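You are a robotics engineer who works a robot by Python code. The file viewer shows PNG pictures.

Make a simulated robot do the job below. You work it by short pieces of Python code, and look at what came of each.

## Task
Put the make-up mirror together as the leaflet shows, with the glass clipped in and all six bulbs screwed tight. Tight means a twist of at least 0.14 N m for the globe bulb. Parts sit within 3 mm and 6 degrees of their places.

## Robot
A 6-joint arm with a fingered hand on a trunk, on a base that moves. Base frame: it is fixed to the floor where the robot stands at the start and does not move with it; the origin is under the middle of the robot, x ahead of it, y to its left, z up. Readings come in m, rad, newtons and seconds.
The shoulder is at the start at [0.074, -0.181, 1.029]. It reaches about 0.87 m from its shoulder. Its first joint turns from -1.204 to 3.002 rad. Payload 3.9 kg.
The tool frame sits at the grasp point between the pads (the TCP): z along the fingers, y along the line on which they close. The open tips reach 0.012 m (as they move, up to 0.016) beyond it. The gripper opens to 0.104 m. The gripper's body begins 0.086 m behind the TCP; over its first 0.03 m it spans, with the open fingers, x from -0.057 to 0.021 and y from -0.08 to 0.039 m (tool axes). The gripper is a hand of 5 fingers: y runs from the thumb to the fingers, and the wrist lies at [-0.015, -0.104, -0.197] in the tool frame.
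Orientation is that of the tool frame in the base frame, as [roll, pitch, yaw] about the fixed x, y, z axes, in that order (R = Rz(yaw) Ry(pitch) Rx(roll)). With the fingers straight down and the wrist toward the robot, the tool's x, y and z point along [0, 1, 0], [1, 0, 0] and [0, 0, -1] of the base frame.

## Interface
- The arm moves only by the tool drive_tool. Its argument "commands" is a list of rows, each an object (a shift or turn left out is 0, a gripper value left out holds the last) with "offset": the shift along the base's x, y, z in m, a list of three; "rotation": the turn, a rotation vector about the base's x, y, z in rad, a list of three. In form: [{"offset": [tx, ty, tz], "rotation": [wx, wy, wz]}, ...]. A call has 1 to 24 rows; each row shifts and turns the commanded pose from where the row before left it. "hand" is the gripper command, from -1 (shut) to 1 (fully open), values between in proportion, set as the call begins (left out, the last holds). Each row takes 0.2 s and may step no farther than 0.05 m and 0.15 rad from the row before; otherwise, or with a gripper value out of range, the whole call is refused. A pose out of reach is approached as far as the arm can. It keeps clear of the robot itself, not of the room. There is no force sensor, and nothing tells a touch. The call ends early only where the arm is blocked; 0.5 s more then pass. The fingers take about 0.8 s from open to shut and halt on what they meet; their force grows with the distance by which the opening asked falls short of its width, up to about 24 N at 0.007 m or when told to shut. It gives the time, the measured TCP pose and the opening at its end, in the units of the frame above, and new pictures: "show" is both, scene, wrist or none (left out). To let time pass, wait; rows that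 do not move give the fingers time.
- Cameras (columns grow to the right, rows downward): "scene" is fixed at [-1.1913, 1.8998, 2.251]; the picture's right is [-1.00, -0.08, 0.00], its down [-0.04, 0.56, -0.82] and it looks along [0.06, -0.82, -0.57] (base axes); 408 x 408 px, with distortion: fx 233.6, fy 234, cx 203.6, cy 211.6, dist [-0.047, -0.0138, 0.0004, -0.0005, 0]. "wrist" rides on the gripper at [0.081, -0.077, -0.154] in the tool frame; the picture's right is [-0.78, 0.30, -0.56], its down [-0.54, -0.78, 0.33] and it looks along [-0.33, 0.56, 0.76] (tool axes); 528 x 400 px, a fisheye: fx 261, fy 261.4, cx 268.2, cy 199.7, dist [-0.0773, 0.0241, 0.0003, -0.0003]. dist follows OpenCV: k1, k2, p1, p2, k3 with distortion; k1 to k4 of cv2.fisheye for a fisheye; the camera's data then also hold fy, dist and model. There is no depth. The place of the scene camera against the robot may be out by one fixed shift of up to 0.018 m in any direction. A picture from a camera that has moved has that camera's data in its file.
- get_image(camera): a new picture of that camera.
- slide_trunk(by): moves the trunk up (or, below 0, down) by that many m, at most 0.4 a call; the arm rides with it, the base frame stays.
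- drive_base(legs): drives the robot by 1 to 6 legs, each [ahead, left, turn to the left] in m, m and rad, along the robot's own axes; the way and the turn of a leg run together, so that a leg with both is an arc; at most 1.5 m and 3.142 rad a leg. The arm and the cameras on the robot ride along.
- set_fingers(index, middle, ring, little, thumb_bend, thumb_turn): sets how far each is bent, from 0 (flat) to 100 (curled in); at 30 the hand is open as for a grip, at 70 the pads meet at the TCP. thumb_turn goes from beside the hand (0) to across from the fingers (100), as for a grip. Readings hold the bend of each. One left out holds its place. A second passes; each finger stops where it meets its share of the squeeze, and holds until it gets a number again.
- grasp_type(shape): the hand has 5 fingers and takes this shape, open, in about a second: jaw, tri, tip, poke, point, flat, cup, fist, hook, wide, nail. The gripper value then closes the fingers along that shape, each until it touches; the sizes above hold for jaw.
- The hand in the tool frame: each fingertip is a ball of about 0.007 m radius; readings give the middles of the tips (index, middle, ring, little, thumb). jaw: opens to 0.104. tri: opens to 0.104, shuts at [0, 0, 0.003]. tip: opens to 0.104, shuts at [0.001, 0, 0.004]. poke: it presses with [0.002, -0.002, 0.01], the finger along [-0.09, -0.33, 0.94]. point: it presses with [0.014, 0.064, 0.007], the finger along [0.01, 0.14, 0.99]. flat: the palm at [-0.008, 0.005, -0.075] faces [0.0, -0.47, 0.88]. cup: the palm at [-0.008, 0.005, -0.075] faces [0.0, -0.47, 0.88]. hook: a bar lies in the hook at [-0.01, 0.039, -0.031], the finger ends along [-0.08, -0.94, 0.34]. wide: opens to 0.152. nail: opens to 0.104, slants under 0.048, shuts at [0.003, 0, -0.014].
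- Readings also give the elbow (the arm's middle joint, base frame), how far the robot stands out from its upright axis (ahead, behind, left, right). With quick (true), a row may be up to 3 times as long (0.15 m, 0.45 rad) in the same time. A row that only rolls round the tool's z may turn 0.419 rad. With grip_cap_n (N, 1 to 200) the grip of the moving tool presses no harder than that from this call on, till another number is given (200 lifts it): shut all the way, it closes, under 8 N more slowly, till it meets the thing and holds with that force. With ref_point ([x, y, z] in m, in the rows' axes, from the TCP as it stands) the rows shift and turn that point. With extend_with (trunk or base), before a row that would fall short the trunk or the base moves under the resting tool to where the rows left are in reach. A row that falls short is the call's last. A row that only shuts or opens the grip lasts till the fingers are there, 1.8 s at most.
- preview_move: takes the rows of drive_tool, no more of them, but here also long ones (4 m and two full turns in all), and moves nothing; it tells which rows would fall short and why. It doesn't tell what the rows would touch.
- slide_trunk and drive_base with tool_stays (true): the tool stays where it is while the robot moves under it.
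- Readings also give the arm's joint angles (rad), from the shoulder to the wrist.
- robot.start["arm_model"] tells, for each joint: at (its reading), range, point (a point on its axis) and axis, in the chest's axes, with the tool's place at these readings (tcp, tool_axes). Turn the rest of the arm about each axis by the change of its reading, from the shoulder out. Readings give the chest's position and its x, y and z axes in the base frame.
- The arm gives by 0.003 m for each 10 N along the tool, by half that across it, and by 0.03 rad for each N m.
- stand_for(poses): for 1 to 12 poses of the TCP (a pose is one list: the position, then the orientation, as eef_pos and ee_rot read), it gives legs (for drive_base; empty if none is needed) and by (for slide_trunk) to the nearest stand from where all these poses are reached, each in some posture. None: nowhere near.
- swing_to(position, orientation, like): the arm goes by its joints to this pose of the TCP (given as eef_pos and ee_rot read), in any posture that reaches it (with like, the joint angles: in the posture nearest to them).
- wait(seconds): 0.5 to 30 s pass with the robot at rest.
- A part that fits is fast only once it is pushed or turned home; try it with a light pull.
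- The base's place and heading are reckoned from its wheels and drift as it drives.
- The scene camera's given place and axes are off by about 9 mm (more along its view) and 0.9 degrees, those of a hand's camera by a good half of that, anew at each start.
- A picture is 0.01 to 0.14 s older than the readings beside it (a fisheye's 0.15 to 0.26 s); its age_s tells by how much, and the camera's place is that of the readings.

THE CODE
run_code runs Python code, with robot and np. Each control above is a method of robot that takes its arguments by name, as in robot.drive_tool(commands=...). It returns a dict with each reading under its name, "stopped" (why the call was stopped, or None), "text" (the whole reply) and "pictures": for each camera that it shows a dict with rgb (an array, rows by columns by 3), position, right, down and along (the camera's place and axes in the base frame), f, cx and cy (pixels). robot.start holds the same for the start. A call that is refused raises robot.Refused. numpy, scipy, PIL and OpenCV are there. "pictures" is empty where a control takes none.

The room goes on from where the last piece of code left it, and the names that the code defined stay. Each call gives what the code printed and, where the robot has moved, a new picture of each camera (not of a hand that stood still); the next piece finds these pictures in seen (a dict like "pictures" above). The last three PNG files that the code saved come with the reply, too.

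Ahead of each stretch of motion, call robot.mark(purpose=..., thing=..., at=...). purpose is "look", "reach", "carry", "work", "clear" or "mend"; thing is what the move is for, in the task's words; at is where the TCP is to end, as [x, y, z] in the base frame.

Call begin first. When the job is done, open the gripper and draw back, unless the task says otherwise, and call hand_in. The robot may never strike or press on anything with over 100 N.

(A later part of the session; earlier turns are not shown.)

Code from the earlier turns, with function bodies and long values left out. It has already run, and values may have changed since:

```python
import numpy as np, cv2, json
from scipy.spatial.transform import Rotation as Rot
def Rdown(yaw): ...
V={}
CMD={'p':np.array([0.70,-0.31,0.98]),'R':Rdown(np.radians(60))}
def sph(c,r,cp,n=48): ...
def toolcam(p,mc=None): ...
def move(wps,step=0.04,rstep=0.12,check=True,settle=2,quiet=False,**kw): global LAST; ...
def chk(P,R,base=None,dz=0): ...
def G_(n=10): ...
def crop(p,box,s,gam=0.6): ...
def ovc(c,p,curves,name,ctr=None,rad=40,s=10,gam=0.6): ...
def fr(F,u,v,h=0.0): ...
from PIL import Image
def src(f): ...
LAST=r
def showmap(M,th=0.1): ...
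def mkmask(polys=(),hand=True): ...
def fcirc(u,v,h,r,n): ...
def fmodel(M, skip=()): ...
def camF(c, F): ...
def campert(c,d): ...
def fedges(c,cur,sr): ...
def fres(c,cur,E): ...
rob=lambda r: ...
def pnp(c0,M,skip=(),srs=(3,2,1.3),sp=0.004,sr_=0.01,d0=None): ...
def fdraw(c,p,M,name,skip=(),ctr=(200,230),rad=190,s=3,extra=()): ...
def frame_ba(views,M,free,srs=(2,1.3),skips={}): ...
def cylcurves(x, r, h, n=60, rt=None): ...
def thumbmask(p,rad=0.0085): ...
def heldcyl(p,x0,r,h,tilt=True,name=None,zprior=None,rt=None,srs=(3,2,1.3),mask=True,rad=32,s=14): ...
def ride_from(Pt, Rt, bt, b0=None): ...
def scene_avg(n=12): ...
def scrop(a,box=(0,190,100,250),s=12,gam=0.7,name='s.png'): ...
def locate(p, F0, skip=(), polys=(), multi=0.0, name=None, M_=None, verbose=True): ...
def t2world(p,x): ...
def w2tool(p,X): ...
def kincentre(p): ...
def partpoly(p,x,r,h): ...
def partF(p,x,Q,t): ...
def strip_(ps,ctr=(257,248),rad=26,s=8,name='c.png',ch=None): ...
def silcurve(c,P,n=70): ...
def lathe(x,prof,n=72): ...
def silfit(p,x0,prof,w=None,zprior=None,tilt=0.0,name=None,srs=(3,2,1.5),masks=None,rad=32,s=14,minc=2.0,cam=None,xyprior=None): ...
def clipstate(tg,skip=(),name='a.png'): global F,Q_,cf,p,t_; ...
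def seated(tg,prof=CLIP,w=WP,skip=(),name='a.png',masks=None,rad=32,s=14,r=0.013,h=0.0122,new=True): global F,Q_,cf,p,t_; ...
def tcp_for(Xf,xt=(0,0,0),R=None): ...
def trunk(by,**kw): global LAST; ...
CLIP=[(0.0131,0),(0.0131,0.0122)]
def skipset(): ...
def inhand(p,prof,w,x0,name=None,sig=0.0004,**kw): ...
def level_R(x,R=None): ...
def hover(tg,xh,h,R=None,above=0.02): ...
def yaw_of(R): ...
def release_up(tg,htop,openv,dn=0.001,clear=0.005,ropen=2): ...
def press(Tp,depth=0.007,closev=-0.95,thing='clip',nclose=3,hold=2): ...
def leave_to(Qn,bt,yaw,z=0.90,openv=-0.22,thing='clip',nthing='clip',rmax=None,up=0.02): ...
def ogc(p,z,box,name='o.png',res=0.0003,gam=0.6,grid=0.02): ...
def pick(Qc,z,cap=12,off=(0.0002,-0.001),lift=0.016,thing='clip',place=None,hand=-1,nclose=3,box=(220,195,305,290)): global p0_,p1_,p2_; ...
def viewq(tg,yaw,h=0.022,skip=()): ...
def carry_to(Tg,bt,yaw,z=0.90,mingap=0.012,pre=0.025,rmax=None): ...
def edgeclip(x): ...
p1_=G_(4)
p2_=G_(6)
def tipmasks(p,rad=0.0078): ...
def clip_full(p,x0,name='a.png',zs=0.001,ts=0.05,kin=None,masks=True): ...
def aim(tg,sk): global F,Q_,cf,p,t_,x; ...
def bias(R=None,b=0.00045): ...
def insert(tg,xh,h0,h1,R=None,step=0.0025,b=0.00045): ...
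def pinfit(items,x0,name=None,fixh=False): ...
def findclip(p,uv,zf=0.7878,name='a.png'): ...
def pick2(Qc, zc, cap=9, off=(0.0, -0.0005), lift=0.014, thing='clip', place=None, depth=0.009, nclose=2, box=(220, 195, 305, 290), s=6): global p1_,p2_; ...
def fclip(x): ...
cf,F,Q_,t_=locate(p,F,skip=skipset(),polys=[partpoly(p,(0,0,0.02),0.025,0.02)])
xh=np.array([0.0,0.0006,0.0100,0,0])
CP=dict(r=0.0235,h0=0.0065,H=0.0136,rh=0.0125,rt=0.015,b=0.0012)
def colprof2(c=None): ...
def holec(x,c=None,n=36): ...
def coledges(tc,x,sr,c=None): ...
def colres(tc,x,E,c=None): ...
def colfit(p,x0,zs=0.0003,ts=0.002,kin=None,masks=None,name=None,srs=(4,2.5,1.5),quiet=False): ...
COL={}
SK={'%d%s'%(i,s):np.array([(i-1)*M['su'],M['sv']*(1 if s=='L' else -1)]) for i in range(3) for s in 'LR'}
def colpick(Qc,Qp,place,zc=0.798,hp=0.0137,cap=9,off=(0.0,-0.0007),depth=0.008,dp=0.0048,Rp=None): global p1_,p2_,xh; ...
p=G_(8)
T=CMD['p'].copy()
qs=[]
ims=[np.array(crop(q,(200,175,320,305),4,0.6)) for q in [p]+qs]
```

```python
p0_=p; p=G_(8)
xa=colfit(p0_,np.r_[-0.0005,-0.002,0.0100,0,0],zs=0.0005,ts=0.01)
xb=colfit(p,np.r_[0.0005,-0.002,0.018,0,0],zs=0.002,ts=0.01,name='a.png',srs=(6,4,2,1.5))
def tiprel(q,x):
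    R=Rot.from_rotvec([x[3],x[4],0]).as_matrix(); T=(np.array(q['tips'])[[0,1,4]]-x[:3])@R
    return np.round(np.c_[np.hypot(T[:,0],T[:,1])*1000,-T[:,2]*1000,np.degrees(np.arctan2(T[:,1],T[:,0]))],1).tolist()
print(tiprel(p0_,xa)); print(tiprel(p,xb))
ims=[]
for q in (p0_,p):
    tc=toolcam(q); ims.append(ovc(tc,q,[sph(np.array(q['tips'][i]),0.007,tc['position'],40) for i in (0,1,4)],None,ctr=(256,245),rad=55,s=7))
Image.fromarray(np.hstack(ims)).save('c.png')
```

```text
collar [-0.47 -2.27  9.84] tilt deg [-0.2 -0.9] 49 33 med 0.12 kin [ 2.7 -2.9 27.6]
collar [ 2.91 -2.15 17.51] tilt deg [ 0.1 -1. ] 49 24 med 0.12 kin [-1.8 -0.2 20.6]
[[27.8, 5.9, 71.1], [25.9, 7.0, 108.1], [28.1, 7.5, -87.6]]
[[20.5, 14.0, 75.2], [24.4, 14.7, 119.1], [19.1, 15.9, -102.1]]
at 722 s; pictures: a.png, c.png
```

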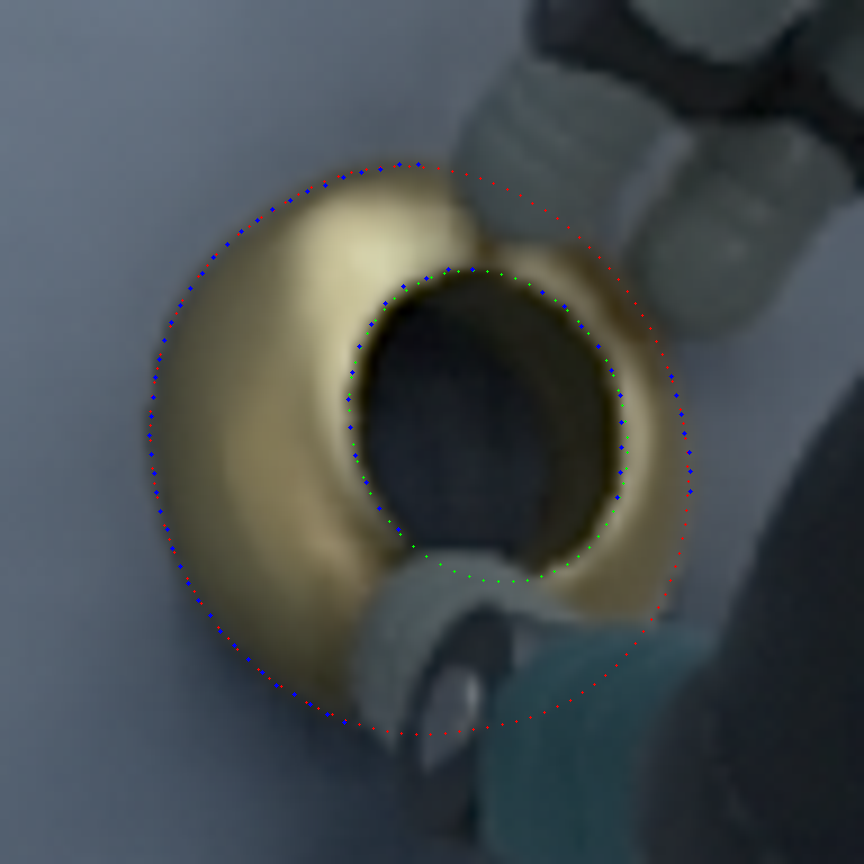

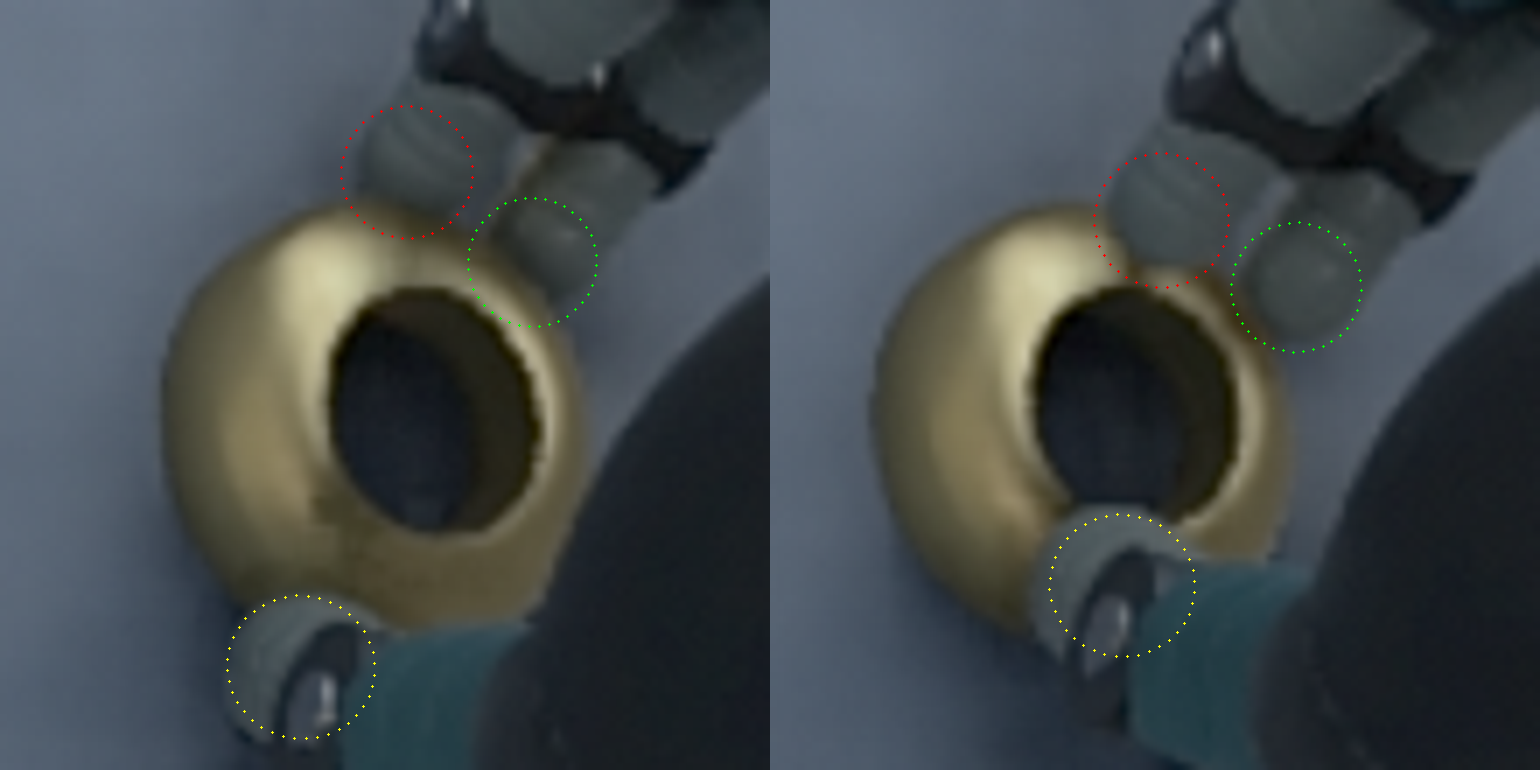

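```python
for k in sorted(V)[-75:]:
    q=V[k]
    if 'tips' in q:
        T=np.array(q['tips']); print(k,np.round(kincentre(q)*1000,1),np.round(T[[0,1,4]]*1000,1).tolist(),np.round(q.get('cp',[0,0,0]),3))
print(CLIP)
tc=toolcam(p); Image.fromarray(ovc(tc,p,[lathe(xb,[(CP['rh'],0)],50),lathe(xb,[(CP['r'],0)],80)],None,rad=45,s=10,gam=0.4)).save('a.png')
```

```text
251 [-0.8 -3.5  9.1] [[7.1, 0.9, 2.5], [-8.2, 1.8, 3.3], [-3.5, -12.2, 2.1]] [ 0.588 -0.38   0.961]
252 [-1.6 -3.8 10.2] [[7.6, 0.7, 2.6], [-10.3, 1.6, 3.2], [-1.3, -14.0, 3.5]] [ 0.558 -0.378  0.925]
253 [-1.3 -3.5  9.8] [[7.6, 0.7, 2.6], [-10.0, 1.1, 2.7], [-0.2, -13.3, 3.1]] [ 0.548 -0.37   0.906]
254 [ 0.2 -1.3 21. ] [[9.1, 17.8, 4.2], [-8.9, 17.7, 4.3], [-0.1, -22.3, 2.6]] [ 0.531 -0.366  0.835]
255 [ 0.2  0.8 19.2] [[9.1, 17.8, 4.2], [-8.9, 17.7, 4.3], [0.0, -18.4, 2.6]] [ 0.501 -0.362  0.83 ]
256 [ 0.3  0.5 26.9] [[9.8, 25.7, 3.9], [-9.4, 25.6, 3.8], [-0.5, -26.4, 3.3]] [ 0.52  -0.385  0.94 ]
257 [ 0.3  0.5 26.9] [[9.8, 25.7, 3.9], [-9.4, 25.6, 3.8], [-0.5, -26.4, 3.3]] [0.571 0.076 0.94 ]
258 [ 0.3  0.5 26.9] [[9.8, 25.7, 3.9], [-9.4, 25.6, 3.8], [-0.5, -26.4, 3.3]] [0.622 0.081 0.796]
259 [-2.5  0.  26.5] [[8.9, 23.9, 3.6], [-9.4, 25.6, 3.8], [-0.5, -26.4, 3.3]] [0.558 0.093 0.796]
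260 [-0.8  0.7 28.4] [[8.9, 27.4, 3.1], [-9.4, 27.8, 3.7], [0.5, -27.7, 2.8]] [0.613 0.236 0.845]
261 [-0.8  0.7 28.4] [[8.9, 27.4, 3.1], [-9.4, 27.8, 3.7], [0.5, -27.7, 2.8]] [0.615 0.237 0.796]
262 [-0.3 -0.6 18.4] [[10.1, 14.7, 2.9], [-10.5, 14.8, 3.0], [-0.1, -19.0, 3.3]] [0.615 0.237 0.796]
263 [-76.7 200.  212.9] [[8.8, 5.0, 4.6], [-10.3, -2.3, 0.7], [1.6, 2.0, 0.8]] [ 0.494 -0.343  0.905]
264 [ 0.6  0.5 28.5] [[8.6, 27.8, 3.3], [-8.6, 27.4, 4.7], [-0.5, -28.0, 3.7]] [0.615 0.237 0.84 ]
265 [-2.7  0.3 28.4] [[8.5, 26.4, 4.2], [-8.1, 28.2, 4.0], [-0.5, -28.0, 3.7]] [0.611 0.238 0.795]
266 [-0.9 -3.1 20.5] [[8.9, 14.9, 3.1], [-8.5, 15.9, 4.0], [0.1, -23.5, 2.4]] [0.611 0.238 0.795]
267 [ 0.1 -1.6 18.7] [[8.9, 14.9, 3.1], [-8.1, 15.2, 3.7], [0.2, -20.3, 2.3]] [0.611 0.238 0.811]
268 [-0.2 -1.7 18.6] [[8.5, 14.8, 3.6], [-8.1, 15.2, 3.7], [0.2, -20.3, 2.3]] [ 0.503 -0.324  0.9  ]
269 [ 0.9 -1.4 18.9] [[10.9, 14.6, 4.1], [-8.1, 15.2, 3.7], [0.2, -20.3, 2.3]] [ 0.501 -0.325  0.828]
270 [-0.7 -1.8 18.6] [[8.4, 14.4, 4.3], [-9.4, 14.6, 4.3], [0.9, -20.3, 3.3]] [ 0.5   -0.326  0.82 ]
271 [-0.7 -2.1 18.9] [[8.4, 14.4, 4.3], [-9.4, 14.6, 4.3], [1.1, -20.9, 3.0]] [ 0.5   -0.326  0.815]
272 [-0.4 -1.3 18.3] [[9.1, 14.3, 2.6], [-9.4, 14.6, 4.3], [-1.7, -19.6, 2.8]] [ 0.5   -0.326  0.82 ]
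273 [ 0.5  0.5 26.3] [[8.8, 25.4, 3.9], [-9.1, 24.9, 4.3], [0.4, -25.8, 3.0]] [ 0.5   -0.326  0.837]
274 [-1.2  0.7 10.7] [[8.2, 5.8, 3.0], [-8.3, 8.7, 4.1], [-0.4, -9.9, 2.2]] [ 0.499 -0.326  0.822]
275 [-0.5 -0.6 27.6] [[7.4, 25.8, 3.9], [-7.6, 26.0, 3.6], [-1.0, -28.2, 3.0]] [ 0.5   -0.327  0.817]
276 [ 1.  -3.2 19.2] [[7.7, 14.8, 3.6], [-7.2, 14.2, 3.7], [-0.8, -22.3, 2.5]] [ 0.5   -0.327  0.817]
277 [ 0.5 -2.9 19.5] [[7.7, 15.2, 4.1], [-7.9, 14.7, 4.1], [-0.8, -22.3, 2.5]] [ 0.5   -0.327  0.82 ]
278 [-0.8 -0.1 29.2] [[9.1, 27.3, 3.9], [-7.8, 28.2, 3.8], [0.5, -29.3, 3.2]] [0.823 0.197 0.845]
279 [-0.6 -2.2 19.8] [[9.0, 15.1, 5.3], [-9.1, 15.7, 4.1], [0.1, -22.0, 3.9]] [0.823 0.197 0.797]
280 [-0.3 -1.6 18.6] [[8.9, 14.5, 4.3], [-8.7, 14.9, 3.9], [0.5, -20.2, 3.1]] [0.823 0.197 0.813]
281 [-0.4 -1.8 18.6] [[8.9, 14.4, 3.9], [-8.7, 14.9, 3.9], [-1.2, -20.4, 2.8]] [ 0.506 -0.394  0.9  ]
282 [ 0.2 -1.2 18.3] [[8.9, 15.0, 4.8], [-8.7, 14.9, 3.9], [0.3, -19.5, 2.4]] [ 0.486 -0.405  0.828]
283 [-1.6 -0.7 18.3] [[8.2, 14.8, 3.9], [-8.7, 16.2, 3.8], [0.5, -18.9, 3.1]] [ 0.485 -0.404  0.819]
284 [-1.8  0.7 27. ] [[9.8, 25.0, 5.4], [-8.9, 26.7, 4.5], [0.1, -26.2, 3.0]] [ 0.485 -0.405  0.834]
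285 [-0.1  0.4 28.6] [[9.0, 27.5, 3.6], [-8.3, 27.8, 4.8], [0.3, -28.2, 2.8]] [0.933 0.127 0.845]
286 [-1.3 -0.4 24.5] [[8.5, 22.0, 4.3], [-9.9, 22.5, 4.6], [0.3, -24.8, 2.8]] [0.933 0.127 0.822]
287 [ 0.2  0.  18.8] [[9.9, 16.1, 4.3], [-9.3, 16.2, 4.1], [-0.4, -18.7, 3.8]] [0.932 0.127 0.797]
288 [ 0.6  0.5 19.3] [[9.3, 17.7, 4.2], [-8.9, 17.3, 4.2], [-0.4, -18.7, 3.8]] [0.932 0.127 0.813]
289 [-1.   6.6  9.4] [[7.9, 3.8, 2.6], [-8.5, 0.9, 3.1], [-0.8, -2.8, 1.4]] [0.828 0.171 0.9  ]
290 [ 1.5  0.5 29.2] [[10.0, 28.4, 4.6], [-8.3, 28.0, 3.5], [-0.7, -28.6, 3.1]] [0.791 0.1   0.837]
291 [ 1.5  0.5 29.2] [[10.0, 28.4, 4.6], [-8.3, 28.0, 3.5], [-0.7, -28.6, 3.1]] [0.767 0.1   0.832]
292 [-2.1 -3.5 19.8] [[8.9, 12.9, 3.5], [-7.8, 15.4, 2.9], [0.4, -23.1, 3.4]] [0.774 0.119 0.796]
293 [-3.1 -3.3 20.1] [[8.9, 12.9, 3.5], [-9.2, 15.9, 3.4], [0.4, -23.1, 3.4]] [0.774 0.119 0.812]
294 [-3.1 -3.3 20.1] [[8.9, 12.9, 3.5], [-9.2, 15.9, 3.4], [0.4, -23.1, 3.4]] [0.784 0.124 0.89 ]
295 [-2.8 -2.6 17.5] [[8.0, 11.2, 4.4], [-7.7, 14.2, 3.3], [-0.7, -20.0, 1.9]] [0.774 0.119 0.788]
296 [-1.2 -2.3 17.7] [[8.2, 12.7, 4.5], [-7.7, 14.2, 3.3], [-0.2, -20.0, 3.0]] [0.774 0.119 0.812]
297 [-1.2 -1.7 17.1] [[8.2, 12.7, 4.5], [-7.7, 14.2, 3.3], [-1.4, -18.8, 3.1]] [0.784 0.124 0.89 ]
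298 [-1.2 -1.7 17.1] [[8.2, 12.7, 4.5], [-7.7, 14.2, 3.3], [-1.4, -18.8, 3.1]] [ 0.66  -0.353  0.89 ]
299 [-1.1 -1.7 17.1] [[8.2, 12.7, 4.5], [-7.7, 14.1, 3.2], [-1.4, -18.8, 3.1]] [ 0.74  -0.361  0.826]
300 [-2.7 -2.4 17.2] [[8.1, 11.0, 4.4], [-7.7, 14.1, 3.2], [-2.2, -19.6, 2.1]] [ 0.741 -0.363  0.82 ]
301 [-2.9 -1.5 17.1] [[8.6, 11.1, 2.6], [-9.2, 14.4, 3.4], [-1.5, -18.6, 2.3]] [ 0.742 -0.363  0.82 ]
302 [-2.6 -1.5 17.2] [[8.7, 11.5, 3.3], [-9.2, 14.4, 3.4], [-1.5, -18.6, 2.3]] [ 0.742 -0.362  0.82 ]
303 [-1.7 -1.8 16.7] [[9.2, 10.9, 4.2], [-7.7, 13.8, 4.2], [0.3, -18.4, 3.4]] [ 0.742 -0.362  0.818]
304 [ 0.5 -0.2 26.3] [[9.2, 24.7, 4.2], [-8.1, 24.7, 4.1], [1.0, -26.5, 2.8]] [ 0.739 -0.364  0.835]
305 [-0.1  0.8 25.1] [[9.1, 24.2, 3.9], [-9.6, 24.1, 3.0], [-0.4, -24.3, 2.9]] [0.931 0.021 0.835]
306 [ 0.1 -0.3 24.9] [[8.9, 23.1, 4.1], [-8.1, 23.3, 4.1], [-0.2, -25.2, 2.5]] [0.913 0.009 0.807]
307 [ 2.1  0.8 24.9] [[9.3, 24.6, 4.2], [-7.9, 23.6, 4.3], [0.4, -24.0, 3.3]] [0.897 0.004 0.808]
308 [ 1.4  0.9 24.9] [[9.3, 24.6, 4.2], [-8.3, 23.9, 1.9], [0.4, -24.0, 3.3]] [0.893 0.001 0.806]
309 [ 1.1  0.2 17.9] [[9.9, 15.7, 3.7], [-7.7, 15.7, 3.2], [0.7, -17.7, 2.2]] [0.894 0.006 0.79 ]
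310 [ 0.1  0.4 18.1] [[9.9, 15.7, 3.7], [-8.7, 16.3, 3.2], [0.7, -17.7, 2.2]] [0.894 0.006 0.812]
311 [ 0.2  0.2 18.2] [[9.9, 15.7, 3.7], [-9.5, 15.7, 2.7], [0.5, -18.0, 3.0]] [ 0.69  -0.412  0.885]
312 [-1.6  2.1  9.5] [[7.5, 4.8, 2.1], [-9.2, 7.7, 1.6], [1.0, -7.0, 0.9]] [ 0.718 -0.448  0.829]
313 [-0.9  0.4 28.3] [[8.6, 27.0, 3.5], [-8.6, 27.6, 4.4], [-0.8, -27.9, 3.0]] [ 0.715 -0.448  0.851]
314 [-0.9  0.4 28.3] [[8.6, 27.0, 3.5], [-8.6, 27.6, 4.4], [-0.8, -27.9, 3.0]] [ 0.679 -0.447  0.827]
315 [-0.1  0.3 18.7] [[9.2, 16.6, 4.6], [-8.8, 16.9, 3.7], [0.3, -18.4, 2.9]] [ 0.718 -0.448  0.829]
316 [-0.1  0.3 18.7] [[9.2, 16.6, 4.6], [-8.8, 16.9, 3.7], [0.3, -18.4, 2.9]] [ 0.717 -0.447  0.819]
317 [-0.3 -0.1 26.3] [[8.7, 24.6, 4.0], [-8.8, 24.8, 4.6], [0.2, -26.4, 3.5]] [ 0.717 -0.449  0.834]
318 [ 1.6 -0.5 35. ] [[8.6, 33.8, 4.2], [-7.5, 33.3, 3.7], [-0.7, -35.5, 3.1]] [0.845 0.133 0.845]
319 [ 1.6 -0.5 35. ] [[8.6, 33.8, 4.2], [-7.5, 33.3, 3.7], [-0.7, -35.5, 3.1]] [0.845 0.133 0.845]
320 [ 2.7 -2.9 27.6] [[8.6, 24.0, 4.0], [-8.4, 22.3, 2.6], [0.8, -30.4, 2.5]] [0.853 0.139 0.79 ]
321 [ 2.7 -2.9 27.6] [[8.6, 24.0, 4.0], [-8.4, 22.3, 2.6], [0.8, -30.4, 2.5]] [0.853 0.139 0.79 ]
322 [-1.8 -0.2 20.6] [[8.4, 17.7, 3.6], [-8.7, 19.2, 2.6], [-0.8, -20.8, 1.5]] [0.853 0.139 0.806]
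323 [-1.8 -0.2 20.6] [[8.4, 17.7, 3.6], [-8.7, 19.2, 2.6], [-0.8, -20.8, 1.5]] [0.853 0.139 0.806]
324 [-1.8 -0.2 20.6] [[8.4, 17.7, 3.6], [-8.7, 19.2, 2.6], [-0.8, -20.8, 1.5]] [0.853 0.139 0.806]
325 [-1.8 -0.2 20.6] [[8.4, 17.7, 3.6], [-8.7, 19.2, 2.6], [-0.8, -20.8, 1.5]] [0.853 0.139 0.806]
[(0.0131, 0), (0.0131, 0.0122)]
at 722 s; pictures: a.png
```

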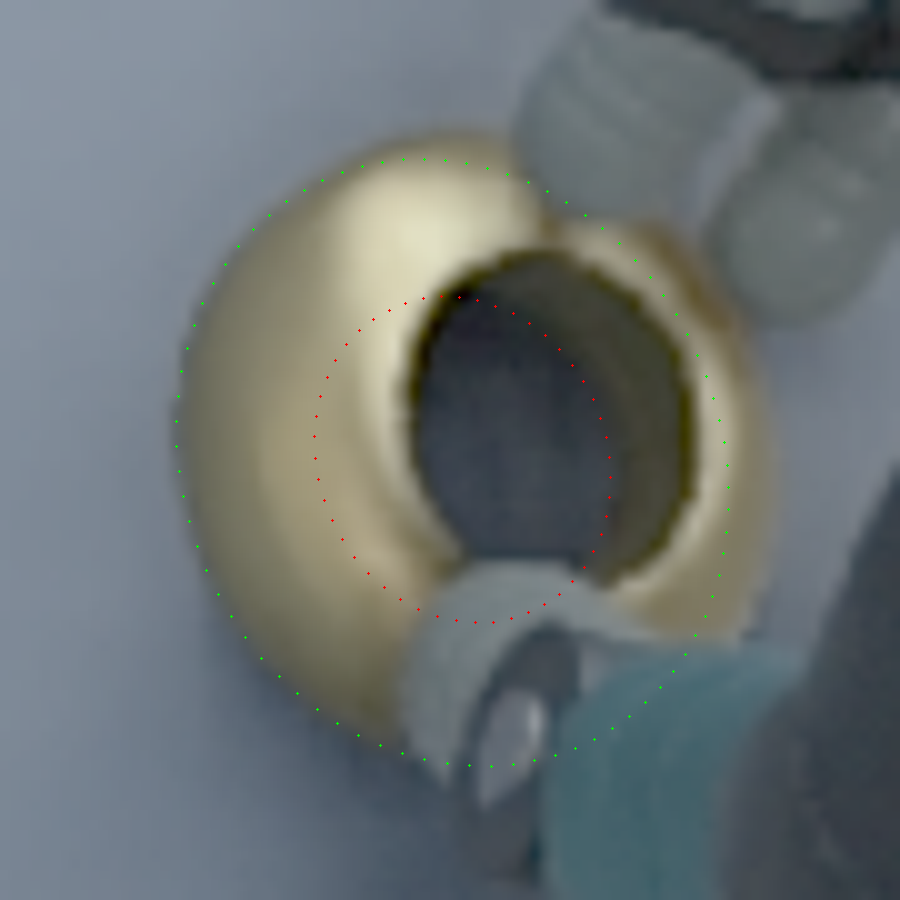

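```python
print(type(V),len(V)); 
for k in sorted(V,key=lambda a:(str(type(a)),a)):
    q=V[k]
    if isinstance(q,dict) and 'tips' in q:
        T=np.array(q['tips'])
        if T[1,2]<-0.02 and T[0,2]>-0.03: print(k,np.round(T[[0,1,4]]*1000).astype(int).tolist())
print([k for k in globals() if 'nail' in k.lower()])
print(robot.start.keys()); print(robot.start.get('text','')[:3000])
```

```text
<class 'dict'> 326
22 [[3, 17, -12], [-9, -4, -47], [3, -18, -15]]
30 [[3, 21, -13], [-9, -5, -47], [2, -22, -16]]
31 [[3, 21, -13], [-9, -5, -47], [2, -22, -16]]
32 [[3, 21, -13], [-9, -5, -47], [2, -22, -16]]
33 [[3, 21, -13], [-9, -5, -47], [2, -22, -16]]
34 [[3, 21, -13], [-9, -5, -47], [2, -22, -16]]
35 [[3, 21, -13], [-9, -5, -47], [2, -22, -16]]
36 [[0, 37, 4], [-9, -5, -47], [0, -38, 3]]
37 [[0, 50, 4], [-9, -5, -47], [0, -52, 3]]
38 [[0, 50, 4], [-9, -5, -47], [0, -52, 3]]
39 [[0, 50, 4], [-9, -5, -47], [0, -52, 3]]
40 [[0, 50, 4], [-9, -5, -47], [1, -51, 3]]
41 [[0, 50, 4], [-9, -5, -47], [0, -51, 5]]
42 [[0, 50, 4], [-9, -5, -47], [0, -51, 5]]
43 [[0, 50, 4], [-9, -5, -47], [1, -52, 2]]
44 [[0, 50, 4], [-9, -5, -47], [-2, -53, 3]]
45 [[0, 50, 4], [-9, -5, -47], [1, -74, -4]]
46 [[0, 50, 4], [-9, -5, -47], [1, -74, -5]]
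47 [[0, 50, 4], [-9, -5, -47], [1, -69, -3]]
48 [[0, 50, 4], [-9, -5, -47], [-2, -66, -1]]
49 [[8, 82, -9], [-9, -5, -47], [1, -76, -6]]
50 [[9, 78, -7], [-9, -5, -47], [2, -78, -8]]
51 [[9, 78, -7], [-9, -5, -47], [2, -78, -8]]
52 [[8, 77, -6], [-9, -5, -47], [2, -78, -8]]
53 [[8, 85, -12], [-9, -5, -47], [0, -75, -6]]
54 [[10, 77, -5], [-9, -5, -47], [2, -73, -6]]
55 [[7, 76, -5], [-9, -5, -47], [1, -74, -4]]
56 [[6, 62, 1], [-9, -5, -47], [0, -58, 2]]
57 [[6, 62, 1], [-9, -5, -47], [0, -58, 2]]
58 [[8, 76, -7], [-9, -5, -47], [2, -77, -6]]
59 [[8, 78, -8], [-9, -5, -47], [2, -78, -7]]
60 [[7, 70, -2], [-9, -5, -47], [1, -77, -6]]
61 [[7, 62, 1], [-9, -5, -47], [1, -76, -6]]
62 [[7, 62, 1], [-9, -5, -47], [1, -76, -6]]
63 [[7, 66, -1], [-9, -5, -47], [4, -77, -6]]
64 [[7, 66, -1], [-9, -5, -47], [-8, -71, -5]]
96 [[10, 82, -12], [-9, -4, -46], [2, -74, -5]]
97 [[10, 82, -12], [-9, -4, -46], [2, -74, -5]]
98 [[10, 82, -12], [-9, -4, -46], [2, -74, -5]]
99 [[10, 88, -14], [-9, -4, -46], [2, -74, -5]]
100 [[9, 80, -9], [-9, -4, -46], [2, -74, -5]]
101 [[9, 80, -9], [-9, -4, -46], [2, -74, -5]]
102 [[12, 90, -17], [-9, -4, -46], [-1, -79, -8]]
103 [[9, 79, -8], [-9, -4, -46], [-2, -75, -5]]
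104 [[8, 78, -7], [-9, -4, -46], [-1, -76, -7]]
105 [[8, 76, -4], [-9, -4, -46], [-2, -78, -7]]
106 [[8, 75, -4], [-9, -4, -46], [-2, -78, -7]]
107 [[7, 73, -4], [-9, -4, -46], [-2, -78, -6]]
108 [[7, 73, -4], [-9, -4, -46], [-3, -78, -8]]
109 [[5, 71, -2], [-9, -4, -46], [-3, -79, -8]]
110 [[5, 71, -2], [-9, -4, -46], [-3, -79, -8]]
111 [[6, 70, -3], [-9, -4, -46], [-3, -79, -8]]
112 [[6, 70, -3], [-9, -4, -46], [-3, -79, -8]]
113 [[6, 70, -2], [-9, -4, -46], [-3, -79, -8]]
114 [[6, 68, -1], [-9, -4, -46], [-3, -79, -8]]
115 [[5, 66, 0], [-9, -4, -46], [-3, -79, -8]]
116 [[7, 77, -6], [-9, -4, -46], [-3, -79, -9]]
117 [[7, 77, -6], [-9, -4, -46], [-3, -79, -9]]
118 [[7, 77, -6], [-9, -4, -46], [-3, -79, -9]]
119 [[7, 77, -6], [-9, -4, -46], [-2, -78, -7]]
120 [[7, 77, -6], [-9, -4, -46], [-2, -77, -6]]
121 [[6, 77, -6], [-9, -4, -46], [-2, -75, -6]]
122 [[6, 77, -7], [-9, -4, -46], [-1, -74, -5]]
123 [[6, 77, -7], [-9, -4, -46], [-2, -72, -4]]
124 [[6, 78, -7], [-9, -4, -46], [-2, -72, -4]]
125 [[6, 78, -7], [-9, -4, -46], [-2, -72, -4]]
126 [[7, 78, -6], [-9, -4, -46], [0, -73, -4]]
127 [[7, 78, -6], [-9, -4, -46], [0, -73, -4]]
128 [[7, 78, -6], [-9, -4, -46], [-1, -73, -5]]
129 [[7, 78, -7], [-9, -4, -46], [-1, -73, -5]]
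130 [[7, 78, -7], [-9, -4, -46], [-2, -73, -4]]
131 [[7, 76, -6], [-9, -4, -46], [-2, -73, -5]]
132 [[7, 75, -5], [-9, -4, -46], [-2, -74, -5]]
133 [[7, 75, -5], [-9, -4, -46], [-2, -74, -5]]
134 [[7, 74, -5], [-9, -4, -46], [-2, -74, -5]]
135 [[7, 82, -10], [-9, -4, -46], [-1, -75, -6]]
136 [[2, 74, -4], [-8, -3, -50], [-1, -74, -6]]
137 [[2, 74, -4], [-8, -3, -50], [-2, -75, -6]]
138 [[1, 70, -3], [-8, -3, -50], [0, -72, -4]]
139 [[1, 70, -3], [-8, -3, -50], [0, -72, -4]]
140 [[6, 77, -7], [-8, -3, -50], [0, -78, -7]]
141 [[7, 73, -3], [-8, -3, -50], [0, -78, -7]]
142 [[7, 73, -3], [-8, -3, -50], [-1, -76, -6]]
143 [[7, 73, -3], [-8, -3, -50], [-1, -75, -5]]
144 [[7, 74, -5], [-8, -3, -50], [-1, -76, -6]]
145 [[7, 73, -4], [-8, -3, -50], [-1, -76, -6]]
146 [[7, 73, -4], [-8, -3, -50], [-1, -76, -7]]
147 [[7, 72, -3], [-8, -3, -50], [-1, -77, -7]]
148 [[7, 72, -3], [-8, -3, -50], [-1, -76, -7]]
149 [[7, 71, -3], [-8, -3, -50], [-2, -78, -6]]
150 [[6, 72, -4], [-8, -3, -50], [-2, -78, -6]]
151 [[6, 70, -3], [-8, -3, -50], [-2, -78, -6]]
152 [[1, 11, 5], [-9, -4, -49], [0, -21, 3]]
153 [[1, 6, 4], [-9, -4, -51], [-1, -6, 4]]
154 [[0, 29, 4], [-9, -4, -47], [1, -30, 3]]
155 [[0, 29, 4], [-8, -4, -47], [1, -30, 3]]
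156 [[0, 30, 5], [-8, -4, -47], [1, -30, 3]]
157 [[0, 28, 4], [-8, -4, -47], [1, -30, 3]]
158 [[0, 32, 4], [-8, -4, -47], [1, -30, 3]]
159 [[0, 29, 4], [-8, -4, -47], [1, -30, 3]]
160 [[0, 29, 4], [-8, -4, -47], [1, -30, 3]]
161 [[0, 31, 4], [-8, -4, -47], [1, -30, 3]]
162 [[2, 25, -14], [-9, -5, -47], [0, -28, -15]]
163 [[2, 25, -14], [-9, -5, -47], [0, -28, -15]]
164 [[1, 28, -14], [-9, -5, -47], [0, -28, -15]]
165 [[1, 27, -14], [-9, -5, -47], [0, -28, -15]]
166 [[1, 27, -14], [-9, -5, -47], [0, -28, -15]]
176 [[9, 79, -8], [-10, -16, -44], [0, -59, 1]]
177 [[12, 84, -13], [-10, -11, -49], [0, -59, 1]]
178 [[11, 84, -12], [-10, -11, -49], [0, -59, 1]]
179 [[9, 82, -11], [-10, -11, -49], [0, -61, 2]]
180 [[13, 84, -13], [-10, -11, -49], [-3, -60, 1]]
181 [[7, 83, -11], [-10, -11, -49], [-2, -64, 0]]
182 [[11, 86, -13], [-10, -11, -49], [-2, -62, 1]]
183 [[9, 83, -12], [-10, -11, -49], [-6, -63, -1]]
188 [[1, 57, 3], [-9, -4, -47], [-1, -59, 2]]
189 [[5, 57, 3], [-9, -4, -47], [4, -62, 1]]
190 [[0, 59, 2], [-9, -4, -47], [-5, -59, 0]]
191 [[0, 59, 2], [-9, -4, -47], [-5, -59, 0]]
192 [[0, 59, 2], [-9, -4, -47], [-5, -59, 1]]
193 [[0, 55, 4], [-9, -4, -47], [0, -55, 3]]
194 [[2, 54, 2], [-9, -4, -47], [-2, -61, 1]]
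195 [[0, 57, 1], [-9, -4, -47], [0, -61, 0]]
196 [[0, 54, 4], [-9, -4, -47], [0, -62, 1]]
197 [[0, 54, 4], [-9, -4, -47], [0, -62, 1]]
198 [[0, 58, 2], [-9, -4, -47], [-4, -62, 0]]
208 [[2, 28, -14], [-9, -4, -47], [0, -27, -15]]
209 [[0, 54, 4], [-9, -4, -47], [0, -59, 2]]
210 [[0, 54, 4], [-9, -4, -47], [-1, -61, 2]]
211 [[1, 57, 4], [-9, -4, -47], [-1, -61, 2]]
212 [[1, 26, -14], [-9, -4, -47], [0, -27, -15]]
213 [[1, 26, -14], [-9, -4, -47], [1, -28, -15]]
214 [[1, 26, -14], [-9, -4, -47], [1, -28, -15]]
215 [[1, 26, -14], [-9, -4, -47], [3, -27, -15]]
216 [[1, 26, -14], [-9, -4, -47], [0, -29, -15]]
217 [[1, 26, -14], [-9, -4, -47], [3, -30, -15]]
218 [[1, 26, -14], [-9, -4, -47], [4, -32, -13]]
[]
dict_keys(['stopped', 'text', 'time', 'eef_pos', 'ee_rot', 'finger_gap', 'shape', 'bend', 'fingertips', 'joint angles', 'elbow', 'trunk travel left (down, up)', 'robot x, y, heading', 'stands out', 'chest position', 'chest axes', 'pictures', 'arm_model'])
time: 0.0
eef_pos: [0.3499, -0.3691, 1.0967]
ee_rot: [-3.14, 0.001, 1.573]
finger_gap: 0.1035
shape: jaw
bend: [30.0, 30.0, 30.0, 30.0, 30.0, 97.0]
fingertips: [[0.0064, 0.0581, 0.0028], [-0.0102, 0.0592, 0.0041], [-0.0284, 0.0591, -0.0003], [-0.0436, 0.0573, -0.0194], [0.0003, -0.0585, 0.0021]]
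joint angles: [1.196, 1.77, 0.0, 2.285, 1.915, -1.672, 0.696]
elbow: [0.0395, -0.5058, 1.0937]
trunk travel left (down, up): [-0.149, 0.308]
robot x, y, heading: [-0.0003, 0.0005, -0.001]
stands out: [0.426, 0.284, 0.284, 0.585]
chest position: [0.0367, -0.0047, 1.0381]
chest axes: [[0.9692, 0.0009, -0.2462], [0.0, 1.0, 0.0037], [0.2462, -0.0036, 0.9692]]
at 722 s; pictures: none, as the robot has not moved
```

```python
ims=[]
for k in (22,164,208,212):
    q=V[k]; tc=toolcam(q); print(k,q['tips'],q.get('bend'),q.get('cp'))
    ims.append(ovc(tc,q,[sph(np.array(q['tips'][i]),0.007,tc['position'],30) for i in (0,4)],None,ctr=(275,240),rad=75,s=5))
Image.fromarray(np.vstack([np.hstack(ims[:2]),np.hstack(ims[2:])])).save('c.png')
```

```text
22 [[ 0.0031  0.0172 -0.0125]
 [-0.0087 -0.004  -0.0469]
 [-0.0245 -0.0068 -0.0547]
 [-0.0373 -0.0086 -0.0618]
 [ 0.0027 -0.0181 -0.0147]] None [0.674  0.1788 0.815 ]
164 [[ 0.0006  0.0285 -0.0141]
 [-0.0093 -0.0046 -0.0473]
 [-0.0254 -0.0069 -0.0559]
 [-0.0371 -0.0081 -0.0616]
 [ 0.0005 -0.0282 -0.0153]] [62.0, 93.0, 95.0, 96.0, 42.0, 100.0] [0.6337 0.1919 0.775 ]
208 [[ 0.0022  0.0278 -0.0135]
 [-0.0093 -0.0036 -0.0469]
 [-0.0252 -0.007  -0.0554]
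 [-0.0374 -0.0079 -0.0614]
 [ 0.     -0.0271 -0.0154]] [65.0, 93.0, 95.0, 96.0, 44.0, 100.0] [0.5444 0.1816 0.815 ]
212 [[ 0.0014  0.0257 -0.0139]
 [-0.0093 -0.0036 -0.0469]
 [-0.0252 -0.007  -0.0554]
 [-0.0359 -0.0075 -0.0621]
 [ 0.0005 -0.027  -0.0148]] [65.0, 93.0, 95.0, 96.0, 44.0, 100.0] [0.5949 0.183  0.793 ]
at 722 s; pictures: c.png
```

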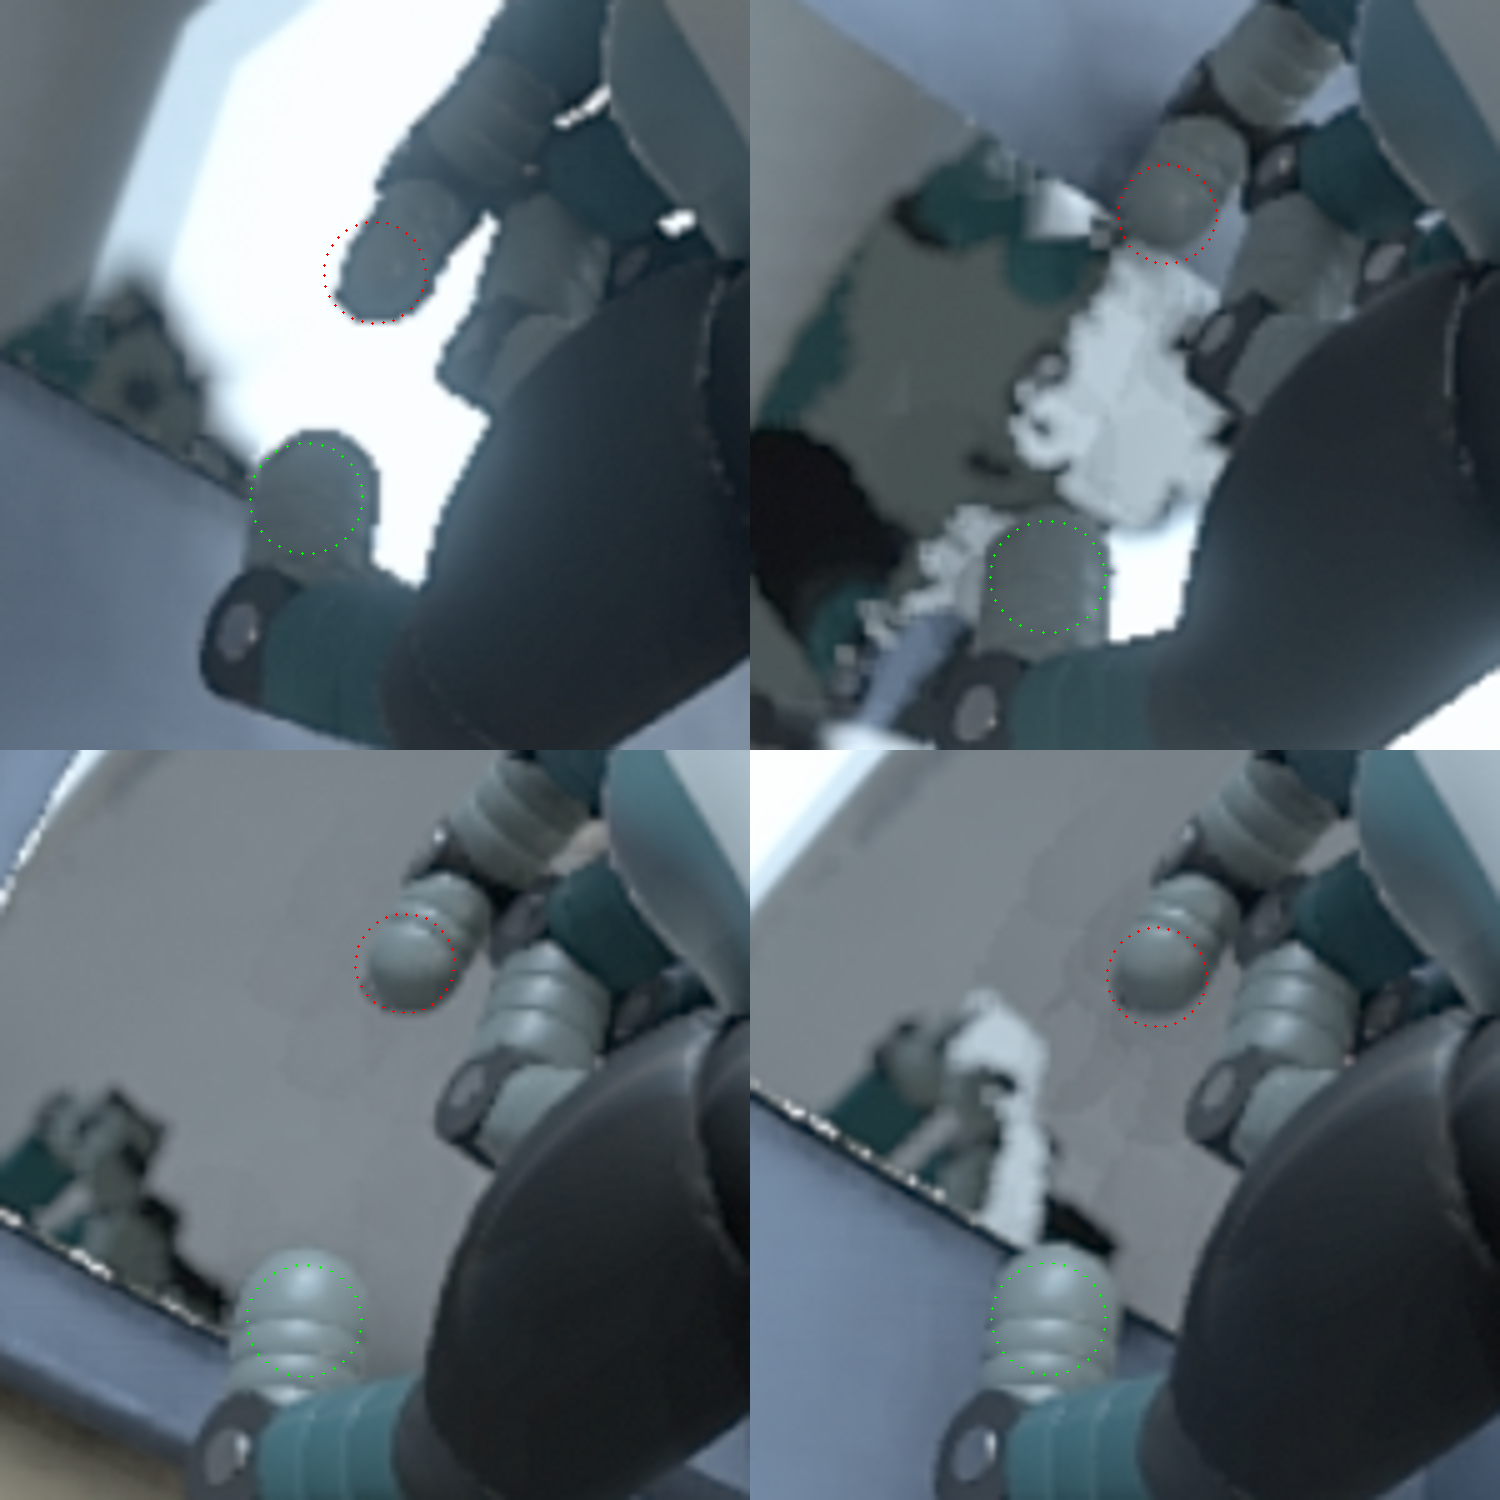

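```python
Qc=t2world(p,xb); print(Qc)
R15=Rdown(np.radians(15)); print(chk([Qc[0],Qc[1],0.78],R15))
robot.mark(purpose='mend',thing='collar',at=[Qc[0],Qc[1],0.781])
move([(CMD['p']+[0,0,0.004],None),(np.r_[Qc[:2],0.822],R15)],step=0.02,settle=0,hand=-0.2,grip_cap_n=200,quiet=True)
LAST=robot.grasp_type(shape='nail')
move([(np.r_[Qc[:2],0.822],R15),(np.r_[Qc[:2],0.822],R15),(np.r_[Qc[:2],0.82],R15),(np.r_[Qc[:2],0.803],R15,0.009)],settle=2,hand=-0.085)
p=G_(8); print(np.round(np.array(LAST['fingertips'])*1000,1),LAST['bend'])
x=colfit(p,np.r_[w2tool(p,Qc),0,0],name='a.png',srs=(6,4,2,1.5)); print(t2world(p,x))
crop(p,(180,150,360,330),5,0.6).save('c.png')
```

```text
[0.8491 0.1398 0.7885]
(np.float64(0.72), array([ 0.37,  0.54,  0.  ,  1.26,  0.18, -1.07,  0.57]))
t 727.1 pos [0.8513 0.143  0.7987] err [ 2.2  3.2 -4.3] rot [ 7.7 -5.8 -9.6] gap 0.0473 q [ 0.37  0.56  1.33  0.18 -1.12  0.59]
[[  1.7  30.9 -13.7]
 [ -9.5  -4.3 -48. ]
 [-25.   -7.5 -55.7]
 [-35.7  -8.  -62. ]
 [  0.2 -31.  -15.2]] [60.0, 93.0, 95.0, 96.0, 39.0, 100.0]
collar [ 0.56  0.37 13.54] tilt deg [-0.1 -0.2] 73 32 med 0.23 kin [41.1 -1.  50.7]
[0.8493 0.1404 0.7895]
at 727 s; pictures: scene, wrist, a.png, c.png
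```

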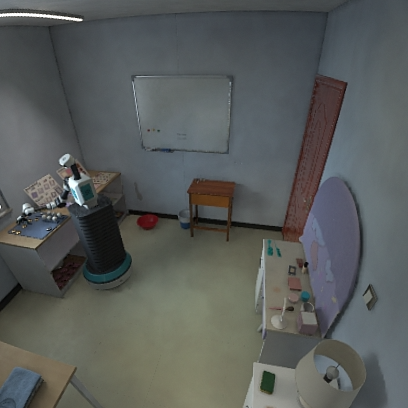

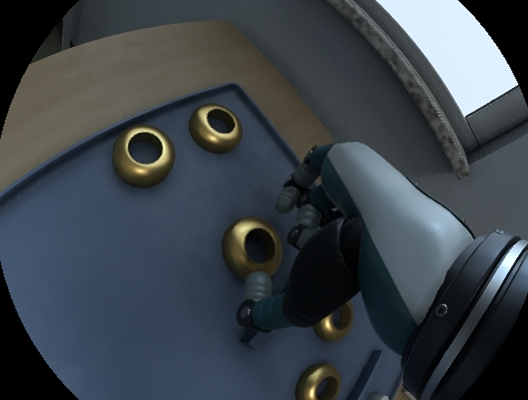

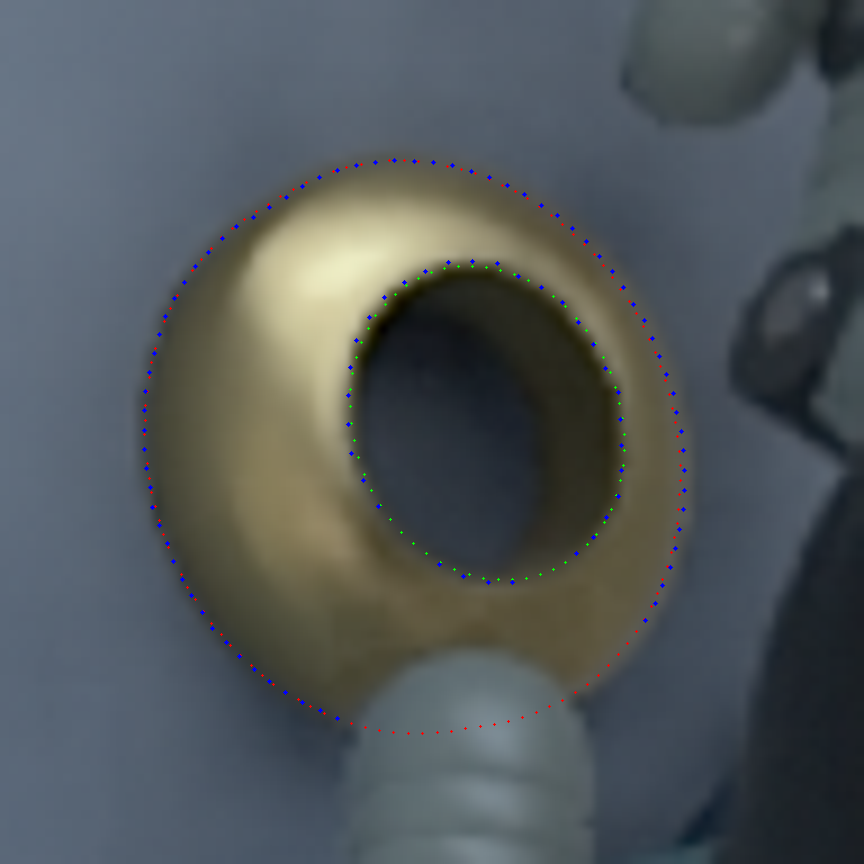

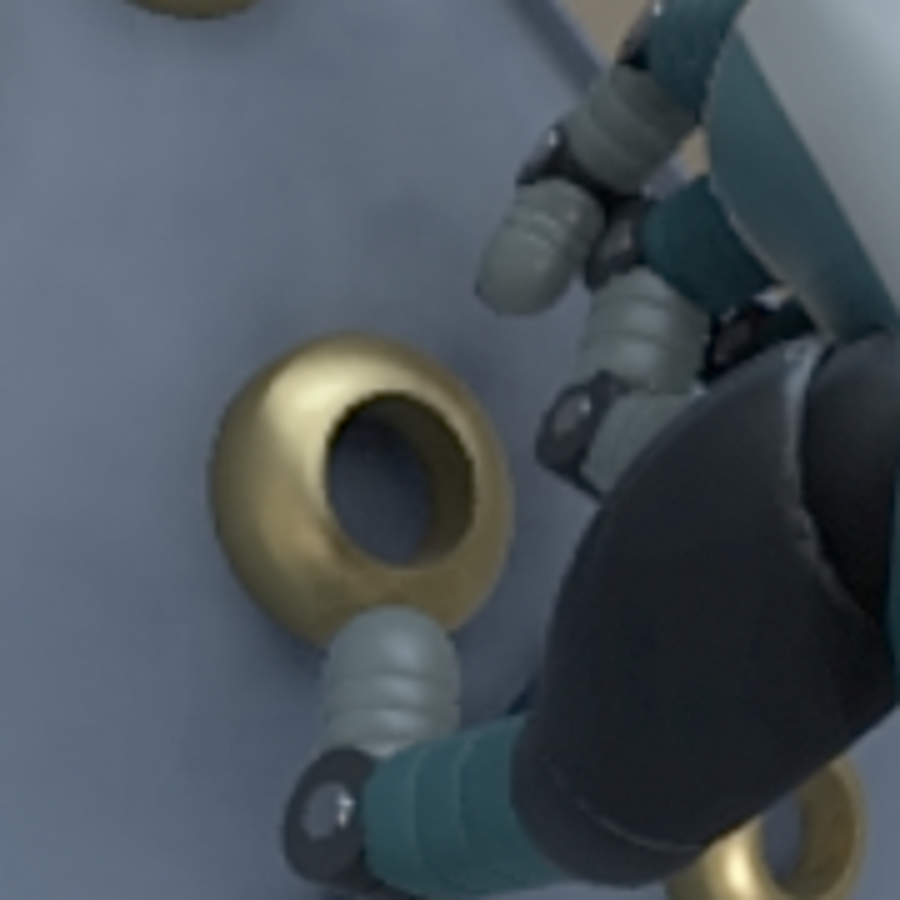

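```python
x=colfit(p,np.r_[0.0005,0.0003,0.012,0,0],zs=0.003,ts=0.01); Qc=t2world(p,x); print(Qc)
T=np.r_[Qc[:2]-0.001*R15[:2,0],Qc[2]-0.0073]
robot.mark(purpose='reach',thing='collar',at=list(T))
move([(T+[0,0,0.006],R15,0.008),(T-[0,0,0.002],R15,0.004)],settle=2)
pa=G_(6); print(np.round(np.array(LAST['fingertips'])[[0,4]]*1000,1).tolist())
xa=colfit(pa,np.r_[0.001,0,-0.007,0,0],zs=0.003,ts=0.01); print(tiprel(pa,xa))
move([],check=False,settle=3,hand=-1,grip_cap_n=5)
pb=G_(6); print(np.round(np.array(LAST['fingertips'])[[0,4]]*1000,1).tolist())
xb=colfit(pb,xa,zs=0.003,ts=0.03,name='a.png',srs=(6,4,2,1.5)); print(tiprel(pb,xb))
Image.fromarray(np.hstack([np.array(crop(q,(205,170,345,330),5,0.6)) for q in (pa,pb)])).save('c.png')
```

```text
collar [ 0.55  0.32 13.18] tilt deg [-1.  -1.5] 73 32 med 0.1 kin [41.1 -1.  50.7]
[0.8493 0.1404 0.7898]
t 728.4 pos [0.8525 0.1432 0.7781] err [ 3.   3.7 -2.4] rot [ 7.7 -5.8 -9.6] gap 0.0471 q [ 0.37  0.53  1.26  0.16 -1.06  0.58]
[[1.7, 30.9, -13.7], [0.2, -31.0, -15.2]]
collar [ 1.44 -0.1  -8.26] tilt deg [-1.1 -0.6] 57 28 med 0.13 kin [41.1 -1.  50.7]
[[31.1, 4.8, 89.6], [11.9, 39.7, -163.2], [30.8, 7.5, -92.5]]
t 729.8 pos [0.8522 0.1433 0.7776] err [ 2.7  3.8 -2.9] rot [ 8.2 -7.8 -9.6] gap 0.042 q [ 0.37  0.53  1.26  0.16 -1.06  0.59]
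[[0.5, 27.7, -13.7], [1.4, -29.8, -15.6]]
collar [ 1.47  0.02 -9.21] tilt deg [-0.9 -2. ] 45 31 med 0.11 kin [38.9 -0.5 47.6]
[[27.8, 4.0, 92.3], [12.0, 46.0, -165.1], [29.7, 6.8, -90.6]]
at 730 s; pictures: scene, wrist, a.png, c.png
```

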